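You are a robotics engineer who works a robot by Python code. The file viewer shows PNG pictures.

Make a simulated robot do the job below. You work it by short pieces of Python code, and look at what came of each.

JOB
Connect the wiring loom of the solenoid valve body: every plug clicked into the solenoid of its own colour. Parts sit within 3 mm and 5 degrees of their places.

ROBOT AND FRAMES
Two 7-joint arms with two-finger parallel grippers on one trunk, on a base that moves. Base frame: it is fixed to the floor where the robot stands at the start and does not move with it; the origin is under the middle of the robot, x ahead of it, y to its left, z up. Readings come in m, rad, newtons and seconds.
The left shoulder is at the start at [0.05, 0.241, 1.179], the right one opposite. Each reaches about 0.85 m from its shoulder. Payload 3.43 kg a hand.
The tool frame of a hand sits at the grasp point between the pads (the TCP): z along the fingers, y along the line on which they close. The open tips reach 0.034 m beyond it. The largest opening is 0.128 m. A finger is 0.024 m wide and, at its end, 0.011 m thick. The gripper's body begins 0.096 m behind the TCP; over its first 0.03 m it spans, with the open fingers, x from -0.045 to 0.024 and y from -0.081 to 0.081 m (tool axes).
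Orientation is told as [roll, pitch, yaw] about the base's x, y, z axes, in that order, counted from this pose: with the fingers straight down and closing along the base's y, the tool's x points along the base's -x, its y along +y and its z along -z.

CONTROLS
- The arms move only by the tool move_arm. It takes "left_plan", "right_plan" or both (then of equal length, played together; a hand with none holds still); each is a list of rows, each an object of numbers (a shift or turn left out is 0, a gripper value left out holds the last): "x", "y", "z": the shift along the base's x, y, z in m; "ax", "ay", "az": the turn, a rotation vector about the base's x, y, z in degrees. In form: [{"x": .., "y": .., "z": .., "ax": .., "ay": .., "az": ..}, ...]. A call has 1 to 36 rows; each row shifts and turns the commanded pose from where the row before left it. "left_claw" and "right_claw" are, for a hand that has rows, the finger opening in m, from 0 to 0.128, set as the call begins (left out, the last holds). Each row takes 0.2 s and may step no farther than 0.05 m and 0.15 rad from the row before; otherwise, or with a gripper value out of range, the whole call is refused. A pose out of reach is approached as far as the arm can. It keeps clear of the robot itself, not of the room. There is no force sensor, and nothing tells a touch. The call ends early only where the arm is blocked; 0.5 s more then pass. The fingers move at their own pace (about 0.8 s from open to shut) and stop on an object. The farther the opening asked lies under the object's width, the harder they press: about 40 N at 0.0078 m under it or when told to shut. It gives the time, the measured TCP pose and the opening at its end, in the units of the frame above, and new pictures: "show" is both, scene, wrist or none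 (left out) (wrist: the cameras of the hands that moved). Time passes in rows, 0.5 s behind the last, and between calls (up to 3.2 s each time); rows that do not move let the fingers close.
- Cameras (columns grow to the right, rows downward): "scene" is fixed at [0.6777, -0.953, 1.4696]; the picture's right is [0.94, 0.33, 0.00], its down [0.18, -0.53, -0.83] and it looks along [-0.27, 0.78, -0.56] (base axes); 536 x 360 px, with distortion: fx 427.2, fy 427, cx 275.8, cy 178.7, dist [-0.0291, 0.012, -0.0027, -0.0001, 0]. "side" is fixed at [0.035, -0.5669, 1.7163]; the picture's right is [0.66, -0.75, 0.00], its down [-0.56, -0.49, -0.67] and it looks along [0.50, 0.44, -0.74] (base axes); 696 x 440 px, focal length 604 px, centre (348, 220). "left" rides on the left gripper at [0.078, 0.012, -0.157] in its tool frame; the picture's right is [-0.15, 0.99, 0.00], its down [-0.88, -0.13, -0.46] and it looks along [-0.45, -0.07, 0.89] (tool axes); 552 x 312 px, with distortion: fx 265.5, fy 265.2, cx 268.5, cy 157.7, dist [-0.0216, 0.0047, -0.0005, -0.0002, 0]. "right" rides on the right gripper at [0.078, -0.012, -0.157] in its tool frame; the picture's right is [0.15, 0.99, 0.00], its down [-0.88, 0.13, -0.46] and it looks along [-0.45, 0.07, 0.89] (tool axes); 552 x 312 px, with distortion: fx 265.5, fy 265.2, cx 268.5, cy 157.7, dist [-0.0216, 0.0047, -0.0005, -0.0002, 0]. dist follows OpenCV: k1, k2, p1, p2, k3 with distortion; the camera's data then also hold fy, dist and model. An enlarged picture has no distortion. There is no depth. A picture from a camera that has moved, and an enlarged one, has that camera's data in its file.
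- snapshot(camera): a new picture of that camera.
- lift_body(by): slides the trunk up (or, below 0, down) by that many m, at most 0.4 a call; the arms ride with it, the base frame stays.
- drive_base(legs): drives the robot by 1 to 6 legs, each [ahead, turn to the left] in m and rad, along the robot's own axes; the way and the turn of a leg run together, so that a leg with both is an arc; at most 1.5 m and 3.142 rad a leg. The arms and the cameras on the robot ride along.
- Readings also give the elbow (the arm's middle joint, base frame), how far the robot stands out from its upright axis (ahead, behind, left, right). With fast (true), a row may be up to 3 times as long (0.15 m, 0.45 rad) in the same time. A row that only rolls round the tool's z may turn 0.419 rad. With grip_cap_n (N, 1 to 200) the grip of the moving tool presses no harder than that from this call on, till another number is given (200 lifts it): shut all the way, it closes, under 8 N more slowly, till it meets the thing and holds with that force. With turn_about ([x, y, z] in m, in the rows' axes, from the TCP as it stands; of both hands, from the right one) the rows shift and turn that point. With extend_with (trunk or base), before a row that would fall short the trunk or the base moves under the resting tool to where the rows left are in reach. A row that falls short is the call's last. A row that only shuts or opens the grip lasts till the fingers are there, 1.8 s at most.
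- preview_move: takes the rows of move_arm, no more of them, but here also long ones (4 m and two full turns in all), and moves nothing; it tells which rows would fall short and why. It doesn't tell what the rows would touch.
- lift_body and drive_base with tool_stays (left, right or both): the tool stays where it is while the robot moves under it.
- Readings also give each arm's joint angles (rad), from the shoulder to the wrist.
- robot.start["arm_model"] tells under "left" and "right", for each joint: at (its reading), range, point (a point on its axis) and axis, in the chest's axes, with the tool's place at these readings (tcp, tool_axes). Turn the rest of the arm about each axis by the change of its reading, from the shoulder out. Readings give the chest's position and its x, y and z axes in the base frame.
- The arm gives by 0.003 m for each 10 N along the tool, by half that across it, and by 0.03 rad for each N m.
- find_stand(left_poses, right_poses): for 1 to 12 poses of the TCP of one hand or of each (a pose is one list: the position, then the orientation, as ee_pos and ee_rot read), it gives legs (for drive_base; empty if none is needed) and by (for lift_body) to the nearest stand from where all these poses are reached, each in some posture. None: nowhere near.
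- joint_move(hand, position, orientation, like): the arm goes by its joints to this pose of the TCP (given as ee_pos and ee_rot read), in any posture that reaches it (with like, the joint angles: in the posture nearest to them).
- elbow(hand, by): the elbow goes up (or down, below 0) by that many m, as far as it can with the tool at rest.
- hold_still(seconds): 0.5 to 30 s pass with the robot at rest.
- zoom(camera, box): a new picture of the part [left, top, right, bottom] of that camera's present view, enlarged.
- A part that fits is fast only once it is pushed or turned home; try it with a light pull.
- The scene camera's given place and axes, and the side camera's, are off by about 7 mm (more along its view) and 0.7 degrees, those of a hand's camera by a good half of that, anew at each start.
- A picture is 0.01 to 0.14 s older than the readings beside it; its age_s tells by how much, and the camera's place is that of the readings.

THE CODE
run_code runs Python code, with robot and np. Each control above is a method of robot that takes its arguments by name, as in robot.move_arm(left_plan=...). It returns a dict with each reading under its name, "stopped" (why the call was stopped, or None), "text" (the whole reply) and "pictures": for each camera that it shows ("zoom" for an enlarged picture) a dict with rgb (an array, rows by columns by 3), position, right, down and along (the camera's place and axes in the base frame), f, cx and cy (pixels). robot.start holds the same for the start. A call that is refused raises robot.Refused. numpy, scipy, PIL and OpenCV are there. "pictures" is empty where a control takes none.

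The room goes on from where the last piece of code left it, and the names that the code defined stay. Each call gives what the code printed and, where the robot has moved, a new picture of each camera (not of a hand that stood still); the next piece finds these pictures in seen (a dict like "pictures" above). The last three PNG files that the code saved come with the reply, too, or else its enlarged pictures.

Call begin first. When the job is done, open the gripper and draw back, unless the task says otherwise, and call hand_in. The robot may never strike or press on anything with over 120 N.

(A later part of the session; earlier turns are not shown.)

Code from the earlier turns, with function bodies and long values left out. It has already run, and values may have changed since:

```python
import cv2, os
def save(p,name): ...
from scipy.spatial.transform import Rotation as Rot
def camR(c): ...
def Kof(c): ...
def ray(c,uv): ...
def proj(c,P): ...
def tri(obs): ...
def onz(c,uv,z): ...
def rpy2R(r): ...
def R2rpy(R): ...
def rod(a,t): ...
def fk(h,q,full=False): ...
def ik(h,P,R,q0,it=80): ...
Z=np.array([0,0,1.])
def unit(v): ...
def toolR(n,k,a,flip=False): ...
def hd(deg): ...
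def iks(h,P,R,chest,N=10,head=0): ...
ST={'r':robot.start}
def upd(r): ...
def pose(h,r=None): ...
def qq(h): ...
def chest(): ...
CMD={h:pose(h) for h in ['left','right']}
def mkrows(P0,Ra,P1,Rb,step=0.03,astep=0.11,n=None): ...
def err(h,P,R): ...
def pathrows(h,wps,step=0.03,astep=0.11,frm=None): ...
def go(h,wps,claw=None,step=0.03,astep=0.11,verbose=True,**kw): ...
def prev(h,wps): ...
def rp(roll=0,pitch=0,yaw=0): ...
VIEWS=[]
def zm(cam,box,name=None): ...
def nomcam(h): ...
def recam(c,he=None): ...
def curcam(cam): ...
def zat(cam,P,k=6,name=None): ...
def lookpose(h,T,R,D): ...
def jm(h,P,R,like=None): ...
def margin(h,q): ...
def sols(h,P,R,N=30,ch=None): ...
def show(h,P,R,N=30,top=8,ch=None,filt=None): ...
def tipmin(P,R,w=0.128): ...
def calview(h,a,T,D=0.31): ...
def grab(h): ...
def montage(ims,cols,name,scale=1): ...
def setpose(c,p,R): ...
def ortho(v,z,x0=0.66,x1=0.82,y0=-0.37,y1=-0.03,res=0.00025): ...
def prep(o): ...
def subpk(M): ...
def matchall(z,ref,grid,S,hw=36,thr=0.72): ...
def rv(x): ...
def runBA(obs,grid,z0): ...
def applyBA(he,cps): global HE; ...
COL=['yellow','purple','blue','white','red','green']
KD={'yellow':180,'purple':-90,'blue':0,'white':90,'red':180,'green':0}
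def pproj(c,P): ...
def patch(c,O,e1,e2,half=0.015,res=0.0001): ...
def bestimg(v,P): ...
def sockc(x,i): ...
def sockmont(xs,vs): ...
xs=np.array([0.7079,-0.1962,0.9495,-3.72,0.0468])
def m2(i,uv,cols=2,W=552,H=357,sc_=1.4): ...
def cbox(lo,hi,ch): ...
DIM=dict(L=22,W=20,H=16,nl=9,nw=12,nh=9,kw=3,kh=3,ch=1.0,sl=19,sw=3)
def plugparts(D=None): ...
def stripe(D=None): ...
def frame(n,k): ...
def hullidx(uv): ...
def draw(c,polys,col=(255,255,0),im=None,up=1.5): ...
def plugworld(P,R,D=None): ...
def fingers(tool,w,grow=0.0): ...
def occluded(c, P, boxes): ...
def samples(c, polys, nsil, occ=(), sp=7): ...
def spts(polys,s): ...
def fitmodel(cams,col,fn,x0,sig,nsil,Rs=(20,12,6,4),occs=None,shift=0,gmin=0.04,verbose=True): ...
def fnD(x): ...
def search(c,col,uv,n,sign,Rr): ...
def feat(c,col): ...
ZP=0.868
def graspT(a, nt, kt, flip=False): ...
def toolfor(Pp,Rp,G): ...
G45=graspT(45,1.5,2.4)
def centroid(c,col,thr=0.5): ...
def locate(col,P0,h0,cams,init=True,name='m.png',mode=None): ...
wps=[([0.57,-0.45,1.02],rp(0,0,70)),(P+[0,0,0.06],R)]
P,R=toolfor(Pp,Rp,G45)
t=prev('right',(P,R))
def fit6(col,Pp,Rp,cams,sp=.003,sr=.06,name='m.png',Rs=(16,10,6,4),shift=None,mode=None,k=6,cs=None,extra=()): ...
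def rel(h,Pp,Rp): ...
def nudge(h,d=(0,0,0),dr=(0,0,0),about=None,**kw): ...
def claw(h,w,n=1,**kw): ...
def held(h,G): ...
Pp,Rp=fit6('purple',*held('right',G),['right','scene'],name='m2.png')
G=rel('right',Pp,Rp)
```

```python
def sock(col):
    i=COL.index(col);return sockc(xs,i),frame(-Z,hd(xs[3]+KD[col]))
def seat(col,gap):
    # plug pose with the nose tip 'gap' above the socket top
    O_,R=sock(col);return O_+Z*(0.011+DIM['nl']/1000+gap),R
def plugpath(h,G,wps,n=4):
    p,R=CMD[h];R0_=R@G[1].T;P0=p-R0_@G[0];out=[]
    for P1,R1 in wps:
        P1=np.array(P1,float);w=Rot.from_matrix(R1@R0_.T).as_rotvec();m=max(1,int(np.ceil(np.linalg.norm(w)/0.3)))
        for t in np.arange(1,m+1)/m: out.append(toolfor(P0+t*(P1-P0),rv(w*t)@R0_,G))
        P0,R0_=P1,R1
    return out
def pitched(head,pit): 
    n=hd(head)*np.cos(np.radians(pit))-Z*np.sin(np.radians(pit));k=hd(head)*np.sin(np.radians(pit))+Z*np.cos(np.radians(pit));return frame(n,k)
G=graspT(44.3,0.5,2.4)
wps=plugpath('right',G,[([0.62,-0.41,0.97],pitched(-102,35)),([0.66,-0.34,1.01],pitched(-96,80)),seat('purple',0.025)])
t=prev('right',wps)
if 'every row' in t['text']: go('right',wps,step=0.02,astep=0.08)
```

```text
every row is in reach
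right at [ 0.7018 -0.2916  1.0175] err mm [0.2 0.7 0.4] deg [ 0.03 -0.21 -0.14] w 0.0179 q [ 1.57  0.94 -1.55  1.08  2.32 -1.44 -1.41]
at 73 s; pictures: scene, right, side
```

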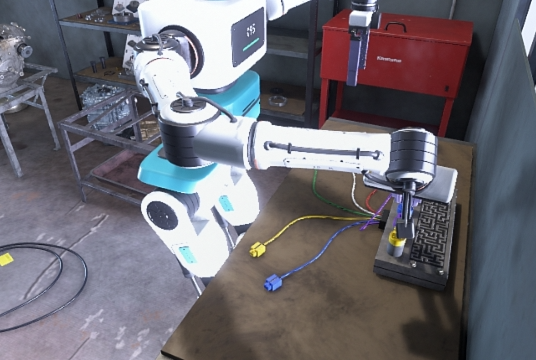

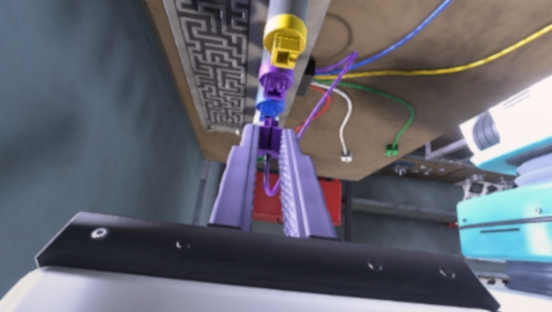

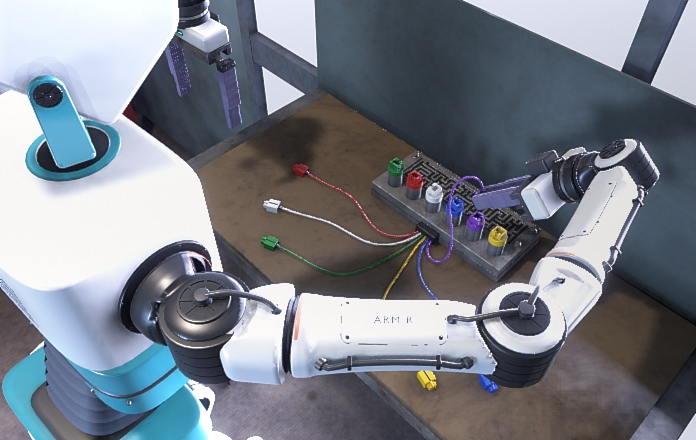

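```python
SD=dict(sw=18.6,kb=7.6,kf=9.1,hb=11,r=14,hc=12)
def sockparts(O_,R,D=None):
    D=D or SD;a=np.arange(16)*np.pi/8+np.pi/16
    cyl=np.array([[n,D['r']*np.cos(t),D['r']*np.sin(t)] for n in(D['hb'],D['hb']+D['hc']) for t in a])/1000
    box=cbox((0,-D['sw']/2,-D['kb']),(D['hb']+1,D['sw']/2,D['kf']),0.4)/1000
    return [O_+V@R.T for V in(box,cyl)]
def sockmarks(O_,R,D=None):
    D=D or SD
    V=np.array([[0,-6.3,-4.8],[0,6.3,-4.8],[0,6.3,4.8],[0,-6.3,4.8]])/1000
    V2=np.array([[0,-D['sw']/2,-D['kb']],[0,D['sw']/2,-D['kb']],[0,D['sw']/2,D['kf']],[0,-D['sw']/2,D['kf']]])/1000
    return [O_+V@R.T,O_+V2@R.T]
SK={}
ks2=['sw','kb','kf','hb','r','hc']
for col,vs in [('blue',[0,1,4,5,6,8,9,12,18]),('red',[4,5,6,9,10,11,12,13,18]),('purple',[0,1,4,5,6,7,8,18]),('green',[6,9,10,11,12,13,14,18]),('yellow',[2,3,6,10,17,18])]:
    O_,R=sock(col);cs=[bestimg(VIEWS[v],O_-Z*0.01) for v in vs];cs=[c for c in cs if c]
    fn=lambda x:sockparts(O_+x[:3],R,dict(zip(ks2,x[3:])))
    x,cc=fitmodel(cs,col,fn,np.r_[0,0,0,[SD[k] for k in ks2]],[.001]*3+[1,1,1,3,2,3],2,Rs=(10,8,5,3),shift=0.0001)
    print(col,(x[:3]*1000).round(2),x[3:].round(2))
    if col=='blue': montage([draw(c,fn(x)+sockmarks(O_+x[:3],R),up=1) for c in cc],3,'m.png')
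```

```text
fit [(54, 0.41), (52, 0.49), (51, 0.54), (45, 0.52), (52, 0.49), (47, 0.49), (40, 0.33), (42, 0.1), (43, 0.48)] shifts [ 0.  -0.  -0.  -0.   0.1 -0.1 -0.   0.  -0.   0.  -0.   0.  -0.   0.   0.   0.   0.  -0. ]
blue [-0.13  0.06  0.35] [19.15  7.52  9.06 12.82 15.02 11.27]
fit [(45, 0.5), (47, 0.52), (50, 0.47), (43, 0.15), (46, 0.57), (46, 0.54), (48, 0.44), (47, 0.38), (37, 0.38)] shifts [ 0.  -0.1 -0.1  0.  -0.  -0.  -0.   0.   0.  -0.   0.1 -0.   0.   0.   0.  -0.   0.   0. ]
red [-0.09 -0.21 -0.01] [19.3   6.89  9.49 12.04 14.98 11.76]
fit [(58, 0.32), (50, 0.53), (51, 0.52), (46, 0.64), (51, 0.36), (50, 0.5), (50, 0.47), (45, 0.54)] shifts [ 0.1 -0.  -0.1 -0.   0.  -0.  -0.  -0.  -0.   0.   0.  -0.   0.   0.   0.  -0. ]
purple [-0.    0.16 -0.49] [18.94  7.87 10.   11.31 15.06 12.21]
fit [(57, 0.59), (46, 0.41), (46, 0.5), (45, 0.58), (48, 0.43), (49, 0.4), (47, 0.43), (38, 0.51)] shifts [-0.  -0.  -0.   0.   0.  -0.   0.1 -0.  -0.   0.   0.   0.   0.   0.   0.   0. ]
green [-0.11 -0.25  0.11] [19.14  7.67  9.3  12.65 14.91 11.47]
fit [(52, 0.54), (55, 0.55), (52, 0.51), (48, 0.53), (31, 0.43), (45, 0.63)] shifts [ 0.  -0.   0.  -0.   0.   0.   0.  -0.  -0.  -0.   0.1 -0. ]
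yellow [-0.39  0.17 -0.26] [20.16  7.21  9.13 11.92 14.71 11.88]
at 73 s; pictures: none, as the robot has not moved
```

```python
SD.update(sw=19.1,kb=7.6,kf=9.3,hb=12.2,r=15,hc=11.7)
def pbox(Pp,Rp,g=0.001):
    f=lambda lo,hi:Pp+np.array([[x,y,z] for x in(lo[0]-g,hi[0]+g) for y in(lo[1]-g,hi[1]+g) for z in(lo[2]-g,hi[2]+g)])@Rp.T
    return [f((-.011,-.01,-.008),(.011,.01,.008)),f((.011,-.006,-.0045),(.019,.006,.0075))]
def sbox(col,g=0.0005):
    O_,R=sock(col);return [O_+np.array([[x,y,z] for x in(-g,.012) for y in(-.0095-g,.0095+g) for z in(-.0076-g,.0093+g)])@R.T]
def allf(g=.0012): return fingers(pose('left'),ST['r']['left_width'],g)+fingers(pose('right'),ST['r']['right_width'],g)
DONE=[]
def align(h,col,G,cams,name='m.png',mode=None,sp=.002,sr=.03,Rs=(12,8,5,3),smode=None,sRs=(16,10,6,4),k=6):
    O_,Rs_=sock(col);Pp,Rp=held(h,G);cs=[]
    oth=[]
    for o in COL:
        if o!=col:
            oth+=sbox(o)
            if o in DONE: oth+=pbox(*seat(o,-0.0078))
    for cam in cams:
        c=zat(cam,O_+Z*0.003,k if cam in('left','right') else 8)
        _,cc=fitmodel([c],smode or col,lambda x:sockparts(O_,Rs_),[0],[1],2,Rs=sRs,occs=[allf()+pbox(Pp,Rp,.002)+oth],shift=.002)
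        if cam==h: # the held plug rides with this camera
            Pp=Pp+(cc[0]['position']-c['position'])
        cs.append(cc[0])
    fn=lambda x:plugworld(Pp+x[:3],rv(x[3:])@Rp)
    x,cc=fitmodel(cs,mode or col,fn,np.zeros(6),np.r_[np.broadcast_to(sp,3),np.broadcast_to(sr,3)],3,Rs=Rs,occs=[allf()+sbox(col)+oth]*len(cs),shift=0.0001)
    P1,R1=Pp+x[:3],rv(x[3:])@Rp
    tip=P1+R1[:,0]*(0.011+DIM['nl']/1000);dr=np.degrees(Rot.from_matrix(R1@Rs_.T).as_rotvec())
    print('fit dp',(x[:3]*1000).round(2),'dr',np.degrees(x[3:]).round(2));print('>> tip - socket (xyz mm)',((tip-O_)*1000).round(2),'rot err deg',dr.round(2))
    ims=[]
    for c in cc:
        im=draw(c,fn(x),(255,255,0) if col!='yellow' else (255,0,0),up=1.4);ims.append(draw(c,sockparts(O_,Rs_)+sockmarks(O_,Rs_),(0,255,255) if col!='white' else (255,0,255),im,up=1.4))
    montage(ims,2,name);ST['al']=cc
    return tip-O_,dr,(P1,R1)
w=lookpose('left',sock('purple')[0]+Z*0.005,rp(0,-45,-35),0.31);print(w[0],tipmin(*w))
wps=[([0.52,0.0,1.05],rp(0,-25,-20)),w]
t=prev('left',wps)
if 'every row' in t['text']: go('left',wps,claw=0.09)
go('right',plugpath('right',G,[seat('purple',0.006)]),step=0.008)
d,dr,_=align('right','purple',G,['right','left','side'])
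```

```text
[ 0.6041 -0.1852  0.9952] 0.9626443599925174
every row is in reach
left at [ 0.6051 -0.1872  0.9935] err mm [ 1.  -2.  -1.7] deg [ 0.08 -0.1   0.06] w 0.0901 q [ 1.67 -0.06 -1.72  1.69  0.88 -1.14  1.36]
right at [ 0.7007 -0.2922  0.9979] err mm [-0.9  0.1 -0.2] deg [ 0.04 -0.13 -0.06] w 0.0179 q [ 1.53  0.94 -1.54  1.08  2.32 -1.41 -1.43]
fit [(40, 1.47)] shifts [-0.1  0.5]
fit [(44, 0.98)] shifts [ 0.8 -0. ]
fit [(40, 0.41)] shifts [ 0.3 -0. ]
fit [(51, 0.49), (30, 0.55), (11, 0.42)] shifts [ 0.  -0.1  0.   0.  -0.  -0. ]
fit dp [-0.31 -1.92  0.81] dr [ 1.38 -0.53 -0.05]
>> tip - socket (xyz mm) [-0.95 -1.12  7.13] rot err deg [ 1.42 -0.66 -0.11]
at 77 s; pictures: scene, right, left, side, m.png
```

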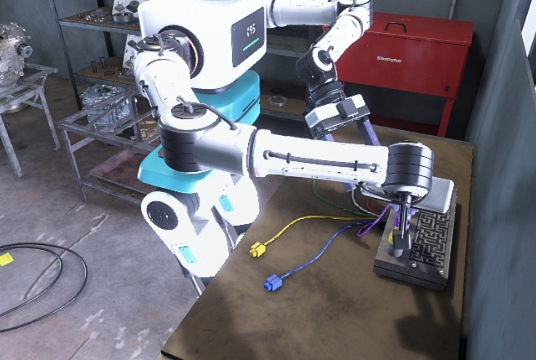

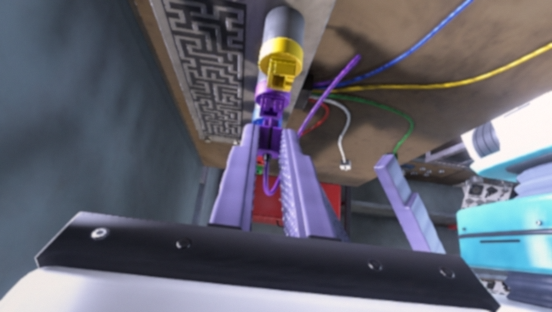

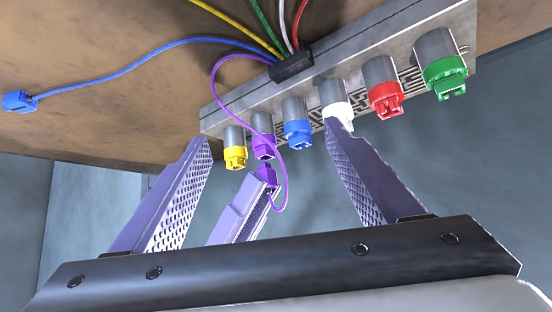

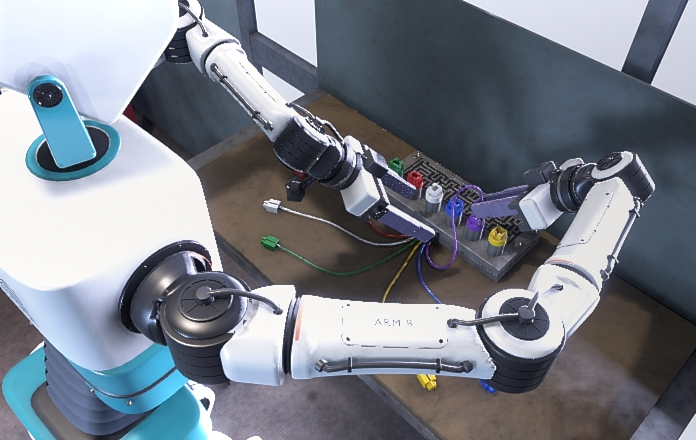

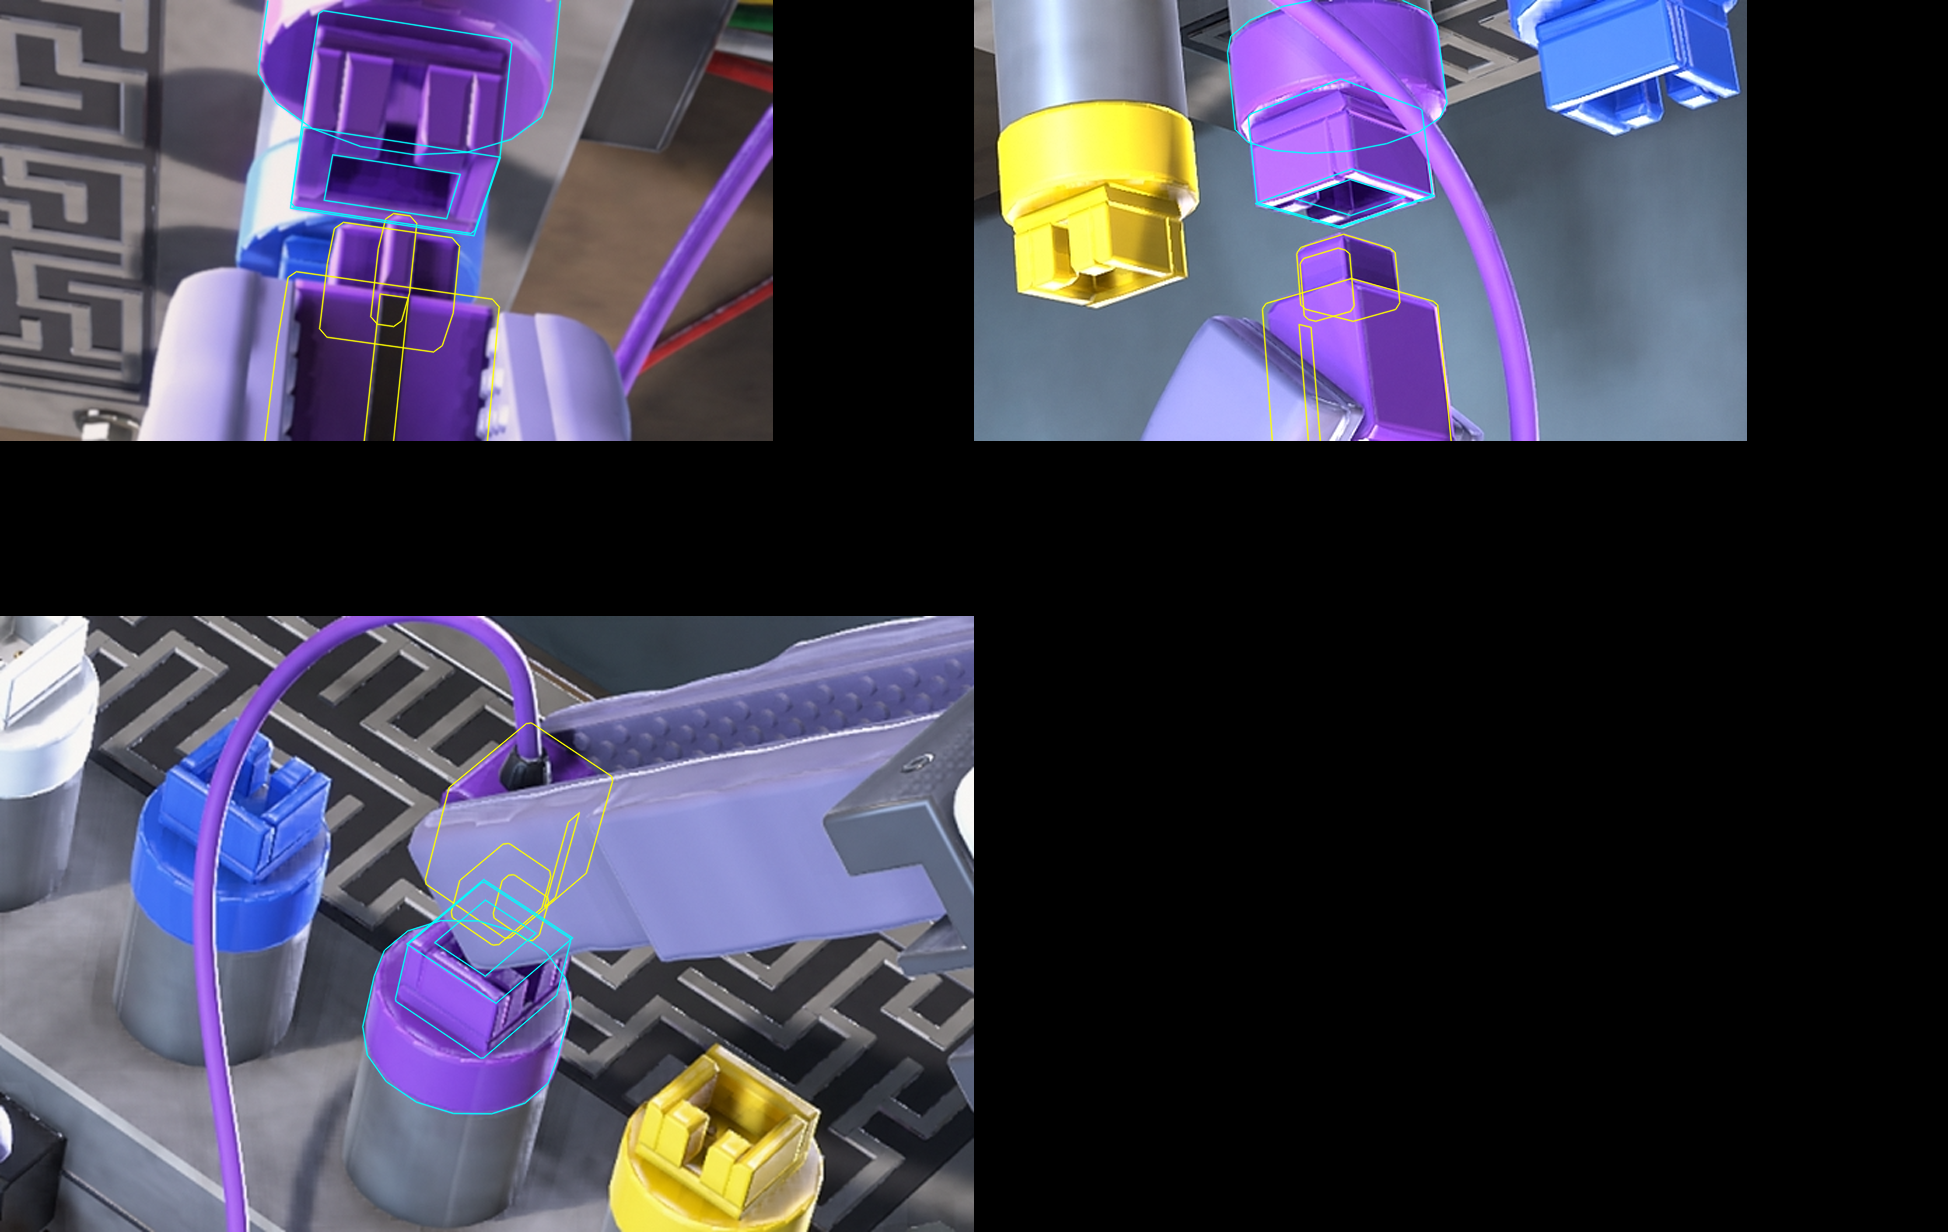

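```python
def correct(h,col,d,dr,gap,gain=1.0,rgain=0.8):
    O_,_=sock(col)
    return nudge(h,[-gain*d[0],-gain*d[1],gap-d[2]],-rgain*np.array(dr),about=O_+d,step=0.004)
G=rel('right',*_)
correct('right','purple',d,dr,0.002)
d,dr,PR=align('right','purple',G,['right','left'])
```

```text
right tip in plug frame (n,s,k) mm [1.82 0.16 0.69] a 42.89 y axis [-0.008 -1.     0.001]
right at [ 0.7041 -0.2906  0.9941] err mm [ 1.1 -0.2  0.6] deg [ 0.19  0.12 -0.04] w 0.0179 q [ 1.53  0.92 -1.55  1.05  2.3  -1.42 -1.43]
fit [(39, 1.08)] shifts [-0.4 -0.4]
fit [(39, 0.91)] shifts [ 0.7 -0.1]
fit [(54, 0.12), (31, 0.6)] shifts [ 0. -0.  0.  0.]
fit dp [ 0.03  0.26 -0.93] dr [-0.04  0.03 -0.2 ]
>> tip - socket (xyz mm) [ 2.31 -0.08  1.66] rot err deg [ 0.39  0.15 -0.21]
at 78 s; pictures: scene, right, side, m.png
```

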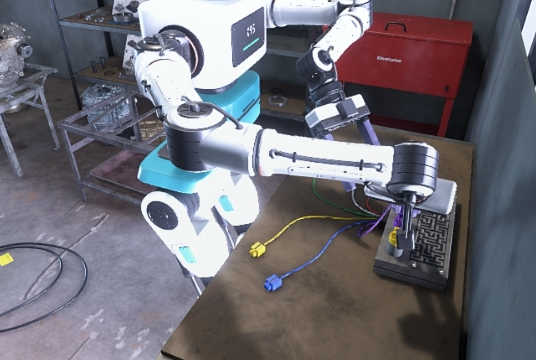

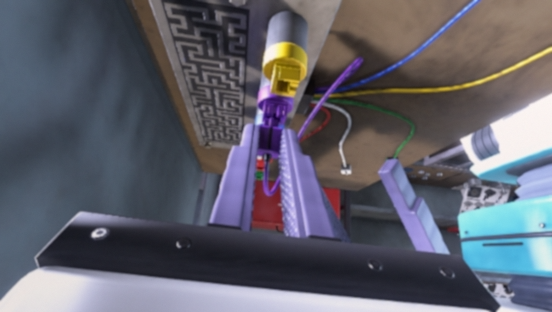

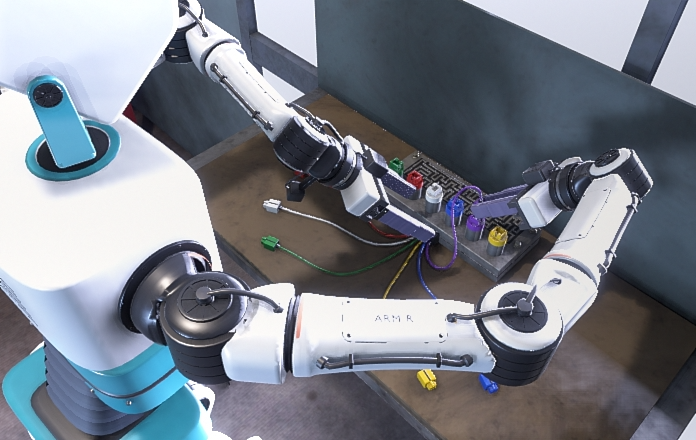

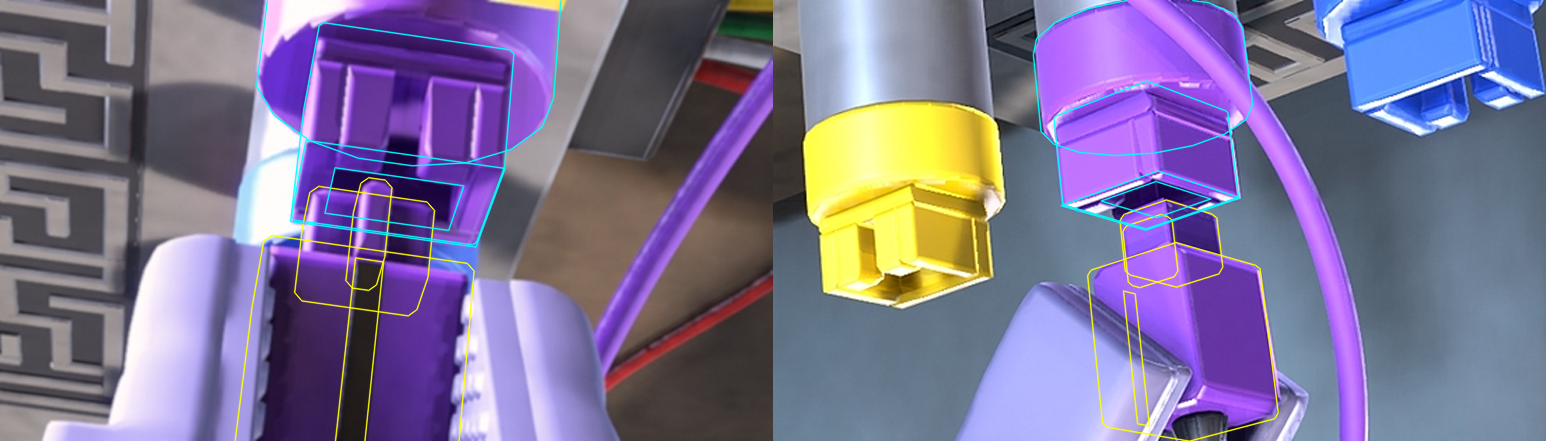

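```python
import io,contextlib
def qalign(*a,**k):
    with contextlib.redirect_stdout(io.StringIO()): o=align(*a,**k)
    print('>> tip',(o[0]*1000).round(2),'rot',o[1].round(2),'chest',ST['r']['chest position'],'ee',ST['r'][a[0]+'_ee_pos']);return o
for i in range(2):
    upd(robot.hold_still(seconds=1.0));d,dr,PR=qalign('right','purple',G,['right','left'])
for i in range(3):
    correct('right','purple',d,dr,0.002,gain=0.6,rgain=0)
    d,dr,PR=qalign('right','purple',G,['right','left'])
    if np.linalg.norm(d[:2])<0.0004: break
```

```text
>> tip [ 2.33 -0.22  1.96] rot [ 0.53  0.09 -0.19] chest [0.1406, 0.0003, 1.1796] ee [0.704, -0.2907, 0.9944]
>> tip [ 2.32 -0.17  1.9 ] rot [ 0.59  0.09 -0.24] chest [0.1406, 0.0003, 1.1796] ee [0.704, -0.2907, 0.9944]
right at [ 0.7019 -0.29    0.9954] err mm [0.3 0.3 1.8] deg [ 0.2   0.2  -0.02] w 0.0179 q [ 1.53  0.92 -1.55  1.06  2.3  -1.42 -1.43]
>> tip [0.31 0.13 1.59] rot [ 0.31  0.3  -0.14] chest [0.1403, 0.0003, 1.1796] ee [0.7019, -0.29, 0.9954]
at 80 s; pictures: scene, side, m.png
```

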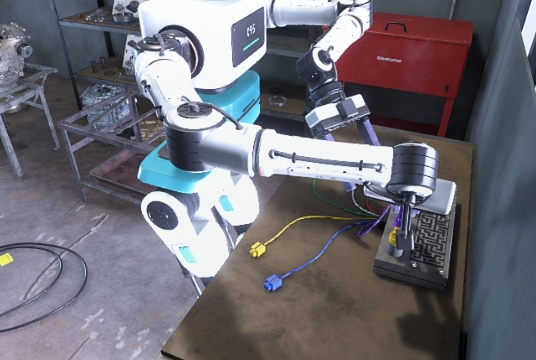

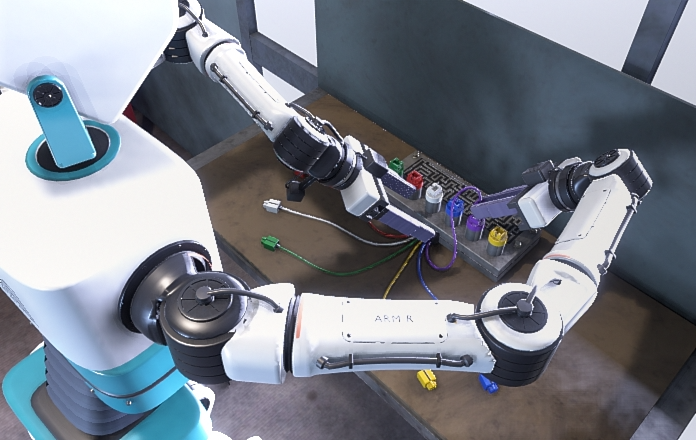

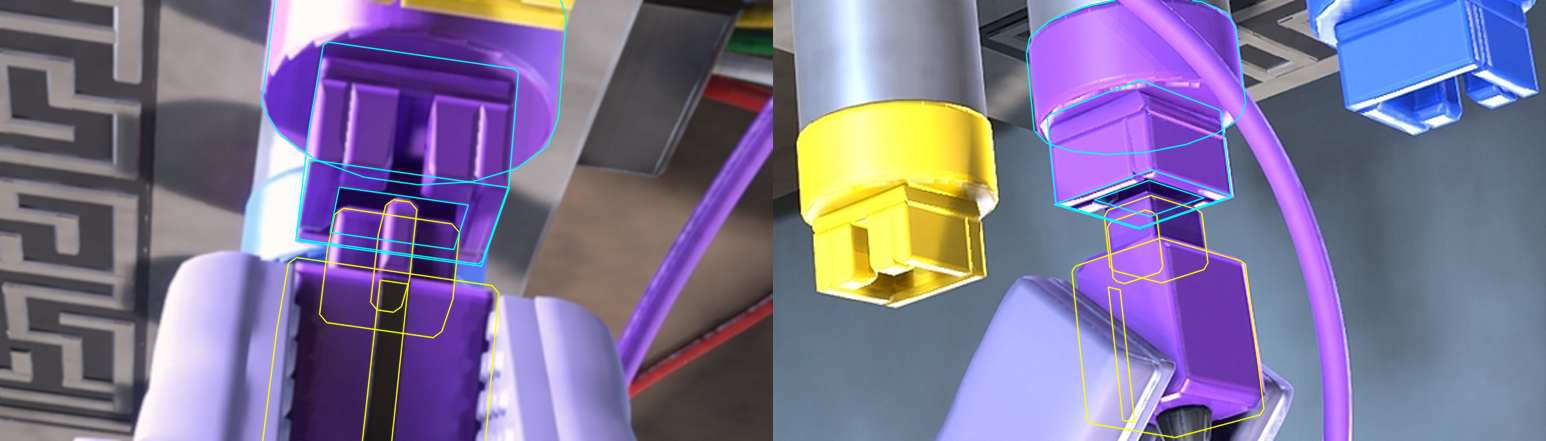

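```python
nudge('right',[-0.0002,0,-0.004],step=0.0015)
d,dr,PR=qalign('right','purple',G,['right','left'])
```

```text
right at [ 0.7015 -0.2914  0.9924] err mm [ 0.1 -1.1  2.8] deg [ 0.35 -0.06 -0.14] w 0.018 q [ 1.52  0.92 -1.55  1.07  2.3  -1.42 -1.43]
>> tip [ 0.2   0.25 -0.13] rot [0.61 0.18 0.04] chest [0.1403, 0.0004, 1.1797] ee [0.7015, -0.2914, 0.9924]
at 81 s; pictures: scene, side, m.png
```

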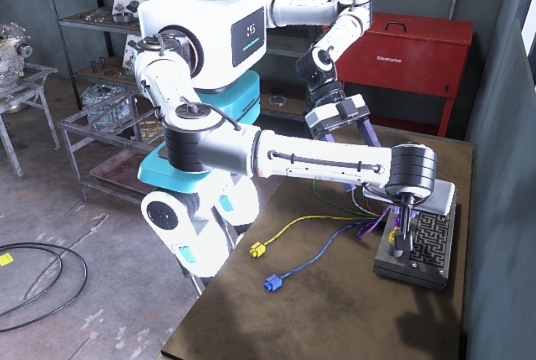

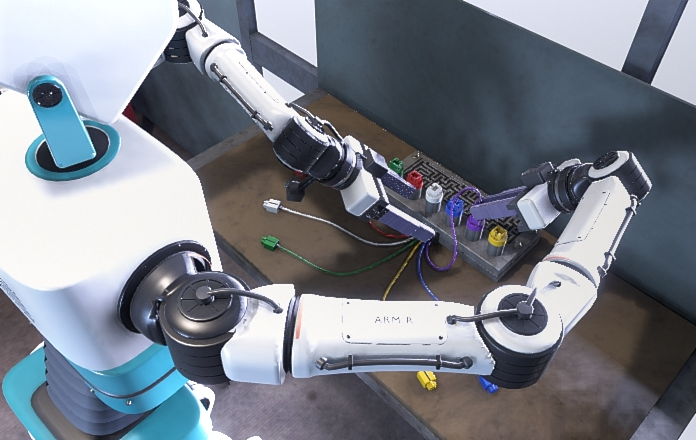

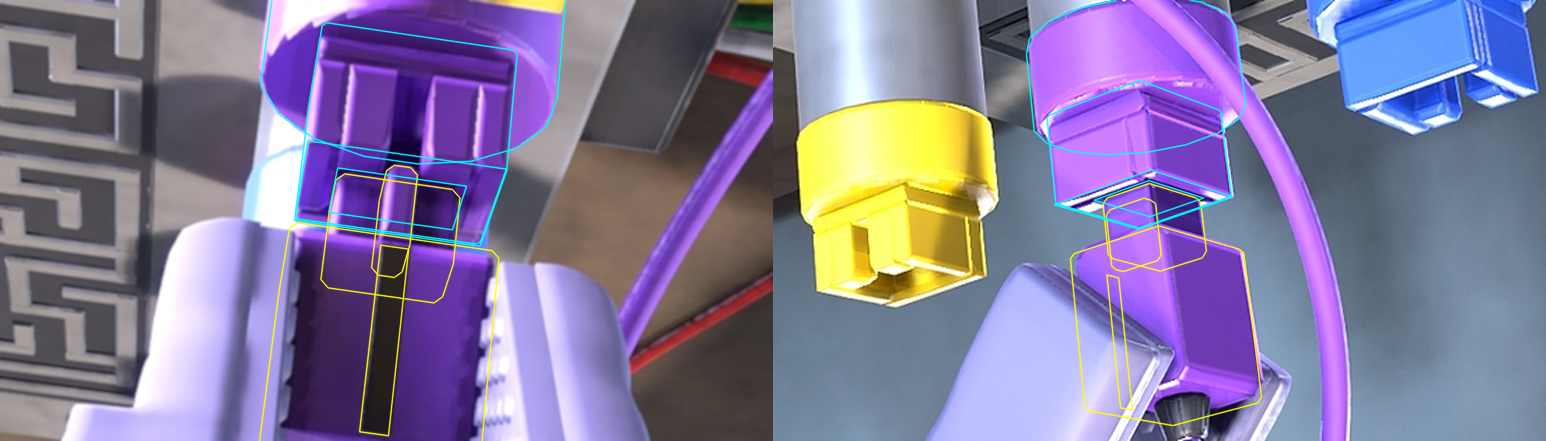

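```python
nudge('right',[0,0,-0.0015],step=0.001)
d,dr,PR=qalign('right','purple',G,['right','left'])
montage([zat('right',sock('purple')[0],9),zat('left',sock('purple')[0],12)],2,'m2.png',1.5)
```

```text
right at [ 0.7018 -0.2912  0.9906] err mm [ 0.4 -0.9  2.5] deg [ 0.47  0.01 -0.12] w 0.018 q [ 1.52  0.92 -1.54  1.06  2.31 -1.42 -1.43]
>> tip [ 0.32 -0.06 -0.7 ] rot [ 0.62  0.15 -0.43] chest [0.1401, 0.0005, 1.1797] ee [0.7018, -0.2912, 0.9906]
at 82 s; pictures: scene, side, m.png, m2.png
```

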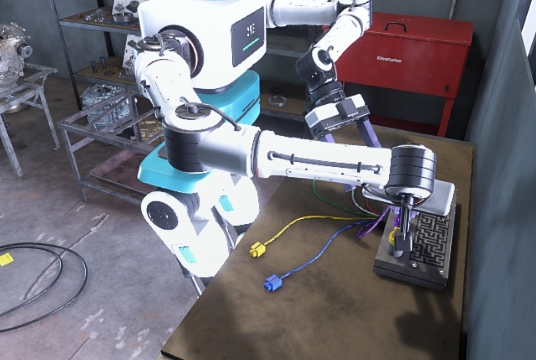

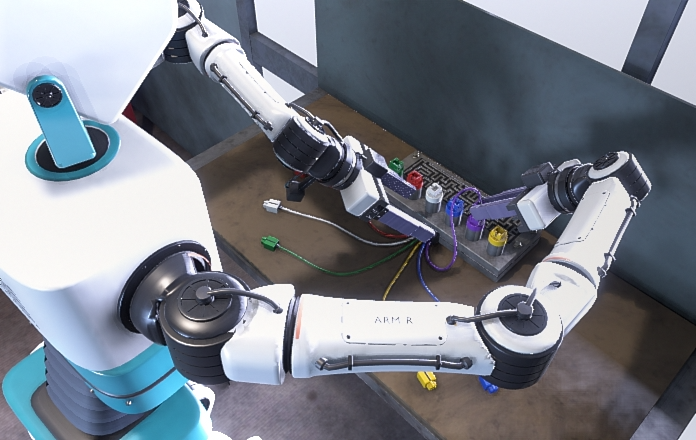

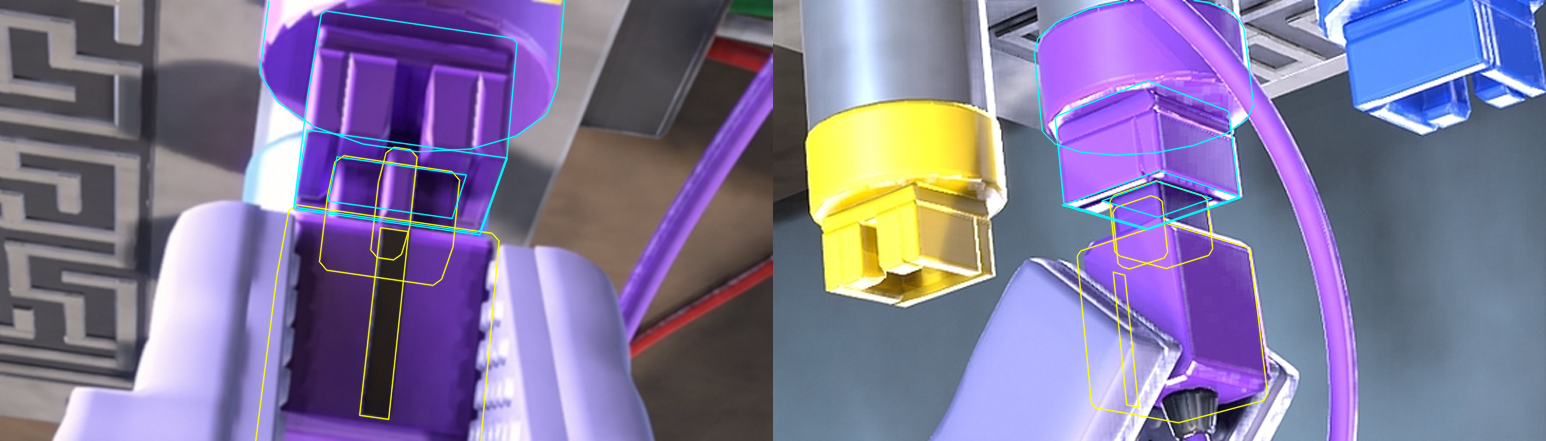

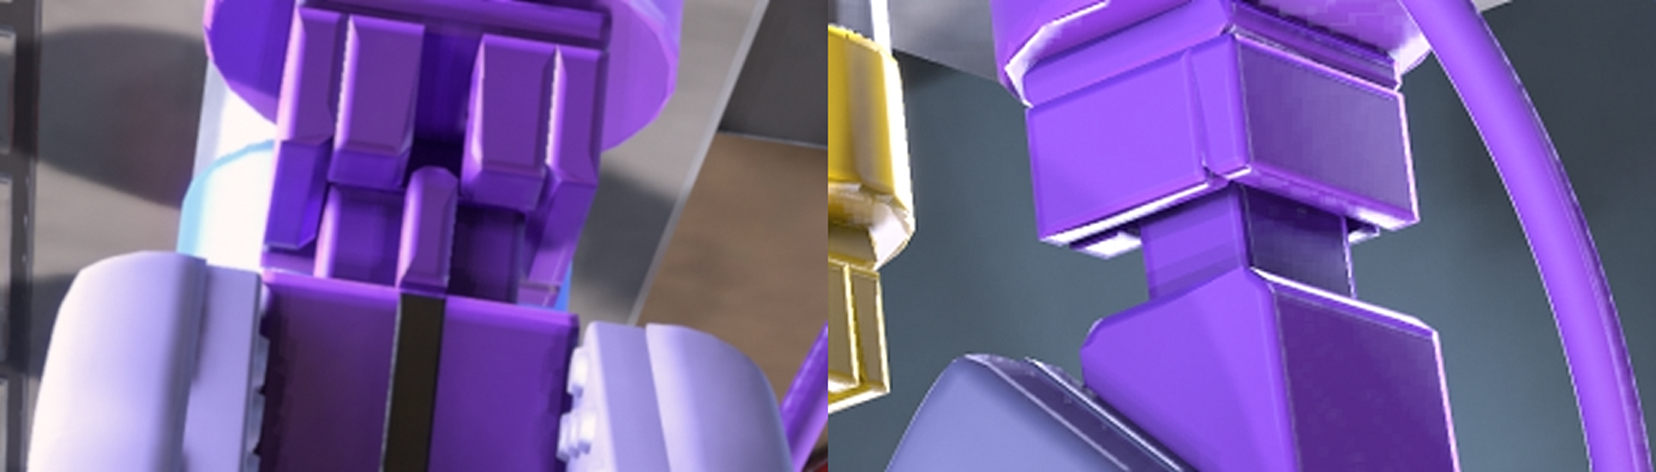

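```python
nudge('right',[0,0,-0.004],step=0.001)
d,dr,PR=qalign('right','purple',G,['right','left'])
montage([zat('right',sock('purple')[0],9),zat('left',sock('purple')[0],12)],2,'m2.png',1.5)
```

```text
right at [ 0.7024 -0.2905  0.9896] err mm [ 1.  -0.2  5.5] deg [ 0.57 -0.2  -0.2 ] w 0.018 q [ 1.52  0.92 -1.54  1.06  2.31 -1.41 -1.44]
>> tip [ 0.22  0.04 -1.98] rot [ 1.03 -0.13 -0.14] chest [0.1396, -0.0002, 1.1787] ee [0.7024, -0.2905, 0.9896]
at 83 s; pictures: scene, side, m.png, m2.png
```

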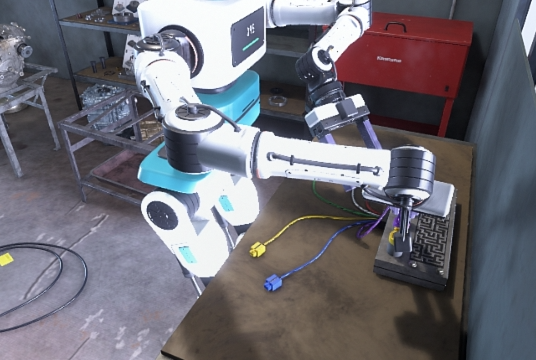

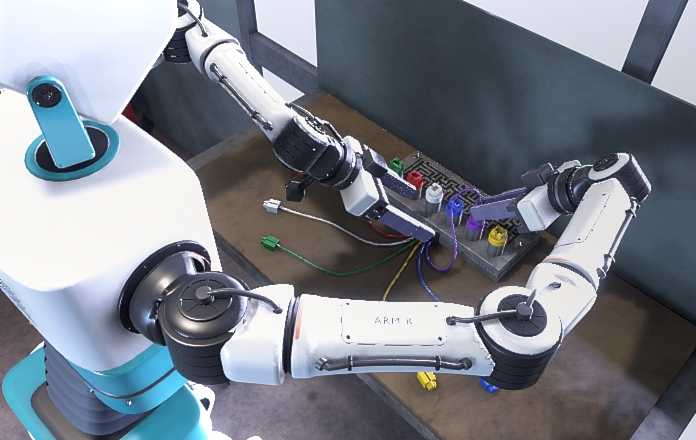

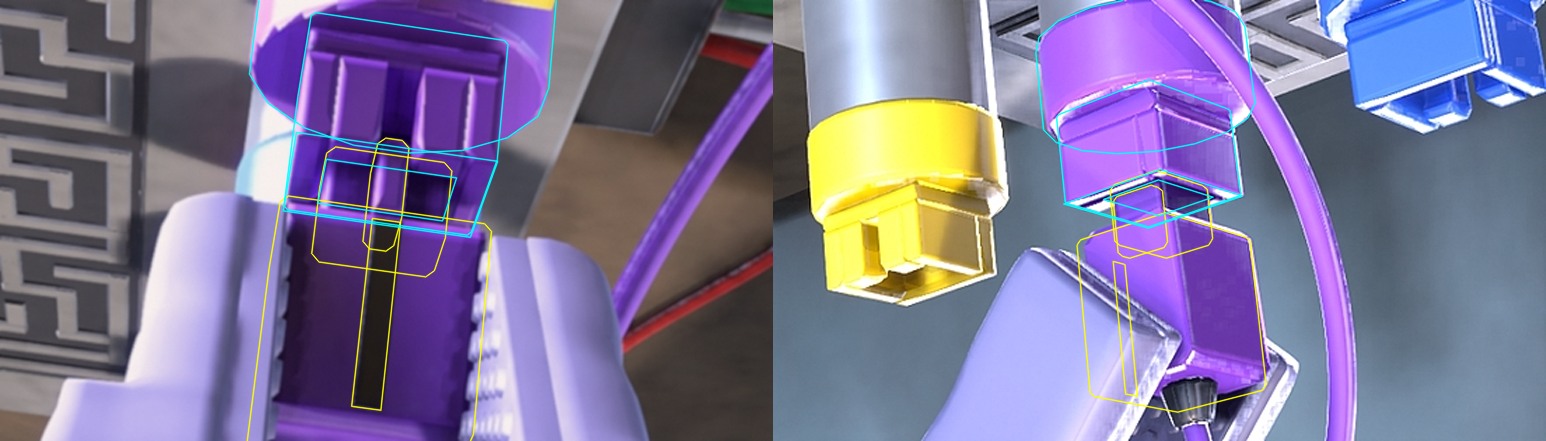

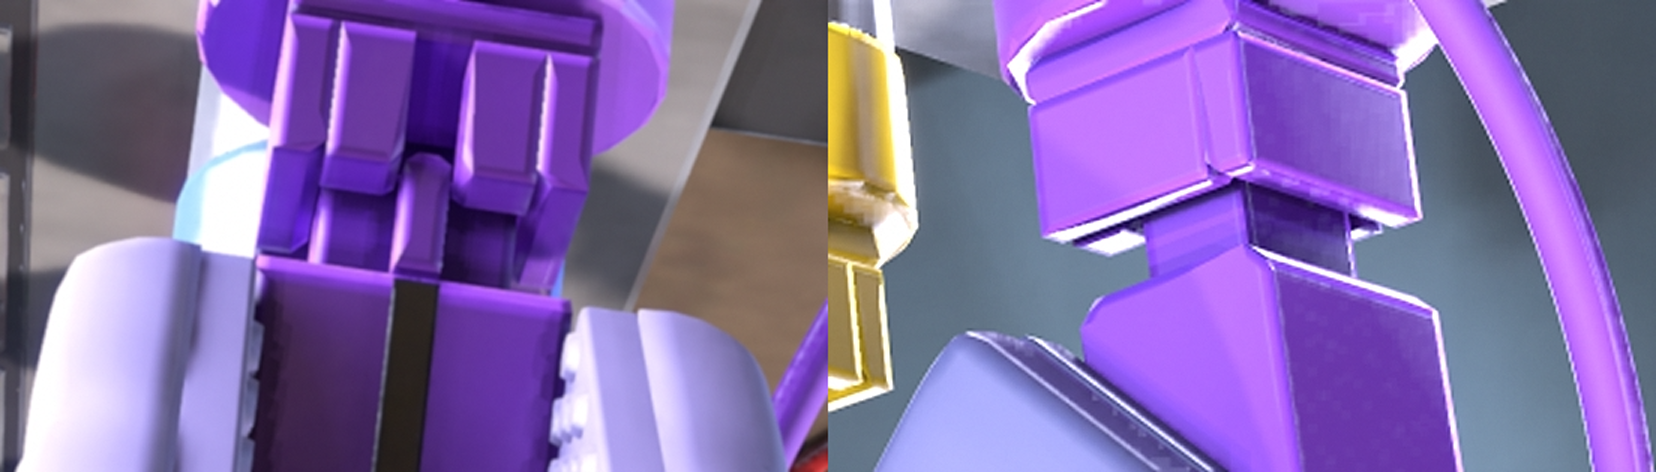

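```python
for i in range(3):
    nudge('right',[0,0,-0.0025],step=0.001)
    d,dr,PR=qalign('right','purple',G,['right','left'])
    lag=err('right',*CMD['right'])[0][2]
    if lag>9.5 or d[2]<-0.0072: break
montage([zat('right',sock('purple')[0],9),zat('left',sock('purple')[0],12)],2,'m2.png',1.5)
```

```text
!! short clock: 83.8
left_ee_pos: [0.6047, -0.1861, 0.9935]
left_ee_rot: [0.002, -0.788, -0.613]
left_width: 0.0901
left_joint angles: [1.674, -0.056, -1.719, 1.693, 0.878, -1.141, 1.365]
left_elbow: [0.4981, 0.204, 1.2098]
right_ee_pos: [0.703, -0.2909, 0.9905]
right_ee_rot: [0.007, -0.767, 1.501]
right_width: 0.018
right_joint angles: [1.513, 0.922, -1.541, 1.061, 2.307, -1.412, -1.44]
right_elbow: [0.3935, -0.4755, 1.1667]
right joints allow a turn about the tool's z of: [4.712, -1.571]
trunk travel left (down, up): [-0.35, 0.051]
robot x, y, heading: [0.1392, 0.0012, -0.001]
stands out: [0.624, 0.2
right at [ 0.703  -0.2909  0.9905] err mm [ 1.6 -0.6  8.9] deg [ 0.8  -0.22 -0.09] w 0.018 q [ 1.51  0.92 -1.54  1.06  2.31 -1.41 -1.44]
>> tip [ 0.33  0.1  -2.5 ] rot [ 1.04 -0.07 -0.46] chest [0.1394, -0.0002, 1.1787] ee [0.703, -0.2909, 0.9905]
right at [ 0.702  -0.2926  0.9847] err mm [-1.  -1.7 -3.3] deg [ 0.17  0.03 -0.02] w 0.018 q [ 1.5   0.92 -1.54  1.05  2.31 -1.41 -1.45]
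>> tip [ 0.18 -0.73 -7.04] rot [-0.94  0.06 -0.44] chest [0.1394, -0.0, 1.1786] ee [0.702, -0.2926, 0.9847]
right at [ 0.7019 -0.2925  0.9842] err mm [-1.1 -1.6 -1.3] deg [ 0.11 -0.09 -0.14] w 0.018 q [ 1.5   0.92 -1.54  1.06  2.31 -1.4  -1.45]
>> tip [ 0.2  -0.67 -7.68] rot [-1.03 -0.1  -0.37] chest [0.1393, -0.0001, 1.1787] ee [0.7019, -0.2925, 0.9842]
at 86 s; pictures: scene, right, side, m.png, m2.png
```

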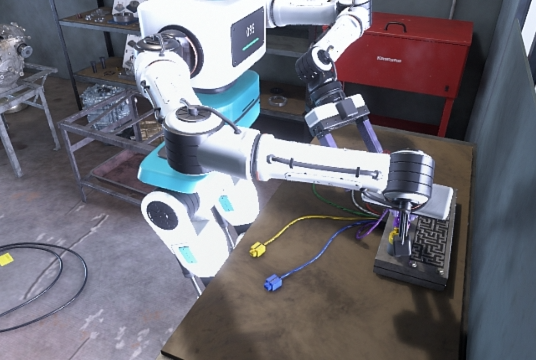

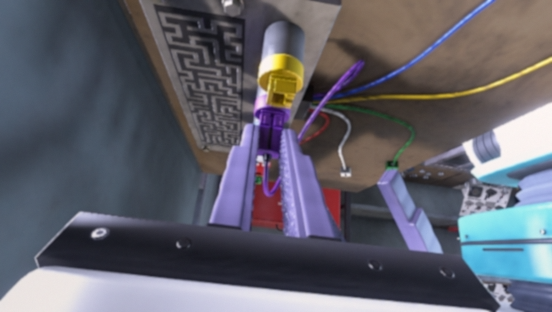

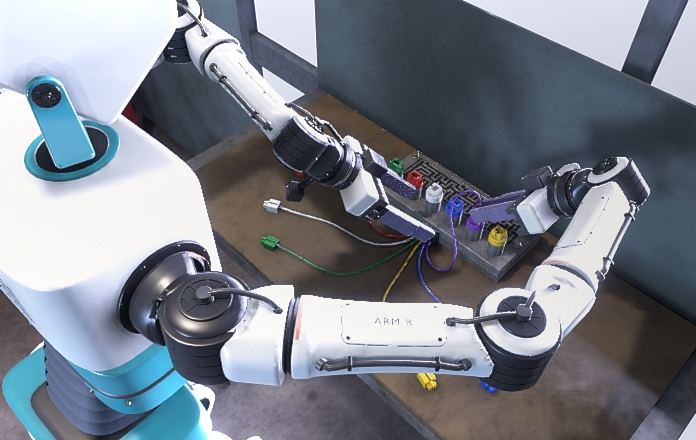

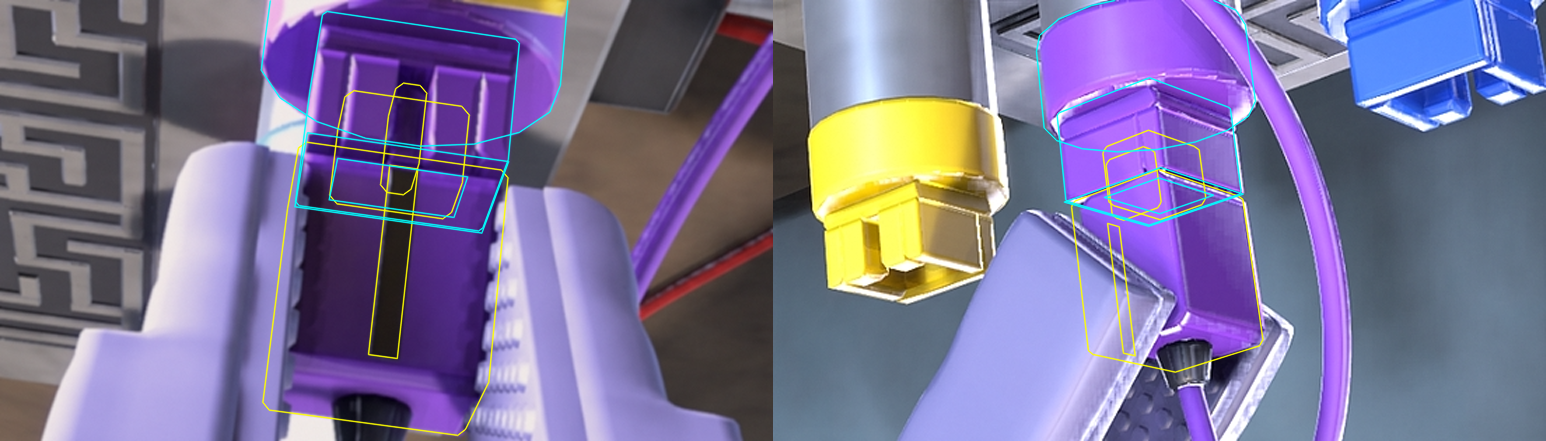

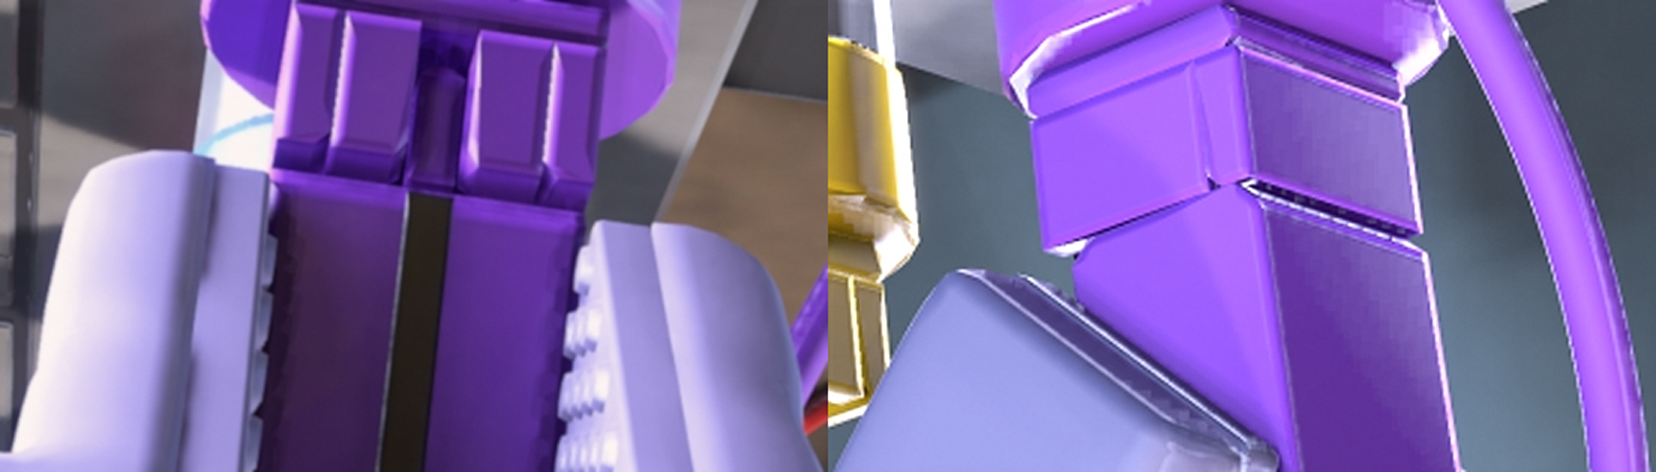

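```python
p,R=CMD['right'];CMD['right']=(p-np.array([1.6,-0.6,8.9])/1000,rv(np.radians([-0.8,0.22,0.09]))@R)
def go(h,wps,claw=None,step=0.03,astep=0.11,verbose=True,**kw):
    if isinstance(wps,tuple): wps=[wps]
    rows=pathrows(h,wps,step,astep)
    for i in range(0,len(rows),36):
        a={h+'_plan':rows[i:i+36]}
        if claw is not None:a[h+'_claw']=claw
        r=upd(robot.move_arm(**a,**kw))
        if r['stopped']: break
    P,R=wps[-1];CMD[h]=(np.array(P,float),R)
    e=err(h,P,R)
    if r['stopped'] or np.linalg.norm(e[0])>20: CMD[h]=pose(h);print('!! short',e,r['text'][-400:])
    if verbose: print(h,'at',pose(h)[0],'err mm',e[0].round(1),'deg',e[1].round(2),'w',r[h+'_width'],'q',qq(h).round(2))
    return r
print(err('right',*CMD['right']))
nudge('right',[0,0,0.007],step=0.002)
d,dr,PR=qalign('right','purple',G,['right','left'])
nudge('right',[0,0,0.003],step=0.001)
d,dr,PR=qalign('right','purple',G,['right','left'])
```

```text
(array([ 0.5, -2.2,  7.6]), array([ 0.9083, -0.3111, -0.2265]))
right at [ 0.7023 -0.2923  0.9843] err mm [ 0.9 -2.   0.7] deg [ 0.6   0.13 -0.18] w 0.018 q [ 1.5   0.92 -1.54  1.05  2.3  -1.42 -1.44]
>> tip [ 0.13 -0.81 -7.69] rot [-1.43  0.39 -0.36] chest [0.14, -0.0001, 1.1785] ee [0.7023, -0.2923, 0.9843]
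right at [ 0.7022 -0.2921  0.9845] err mm [ 0.8 -1.8 -2.1] deg [ 0.19  0.03 -0.12] w 0.018 q [ 1.51  0.92 -1.54  1.06  2.3  -1.41 -1.44]
>> tip [ 0.09 -0.88 -7.58] rot [-1.88  0.31 -0.22] chest [0.141, 0.0006, 1.1799] ee [0.7022, -0.2921, 0.9845]
at 88 s; pictures: scene, side, m.png
```

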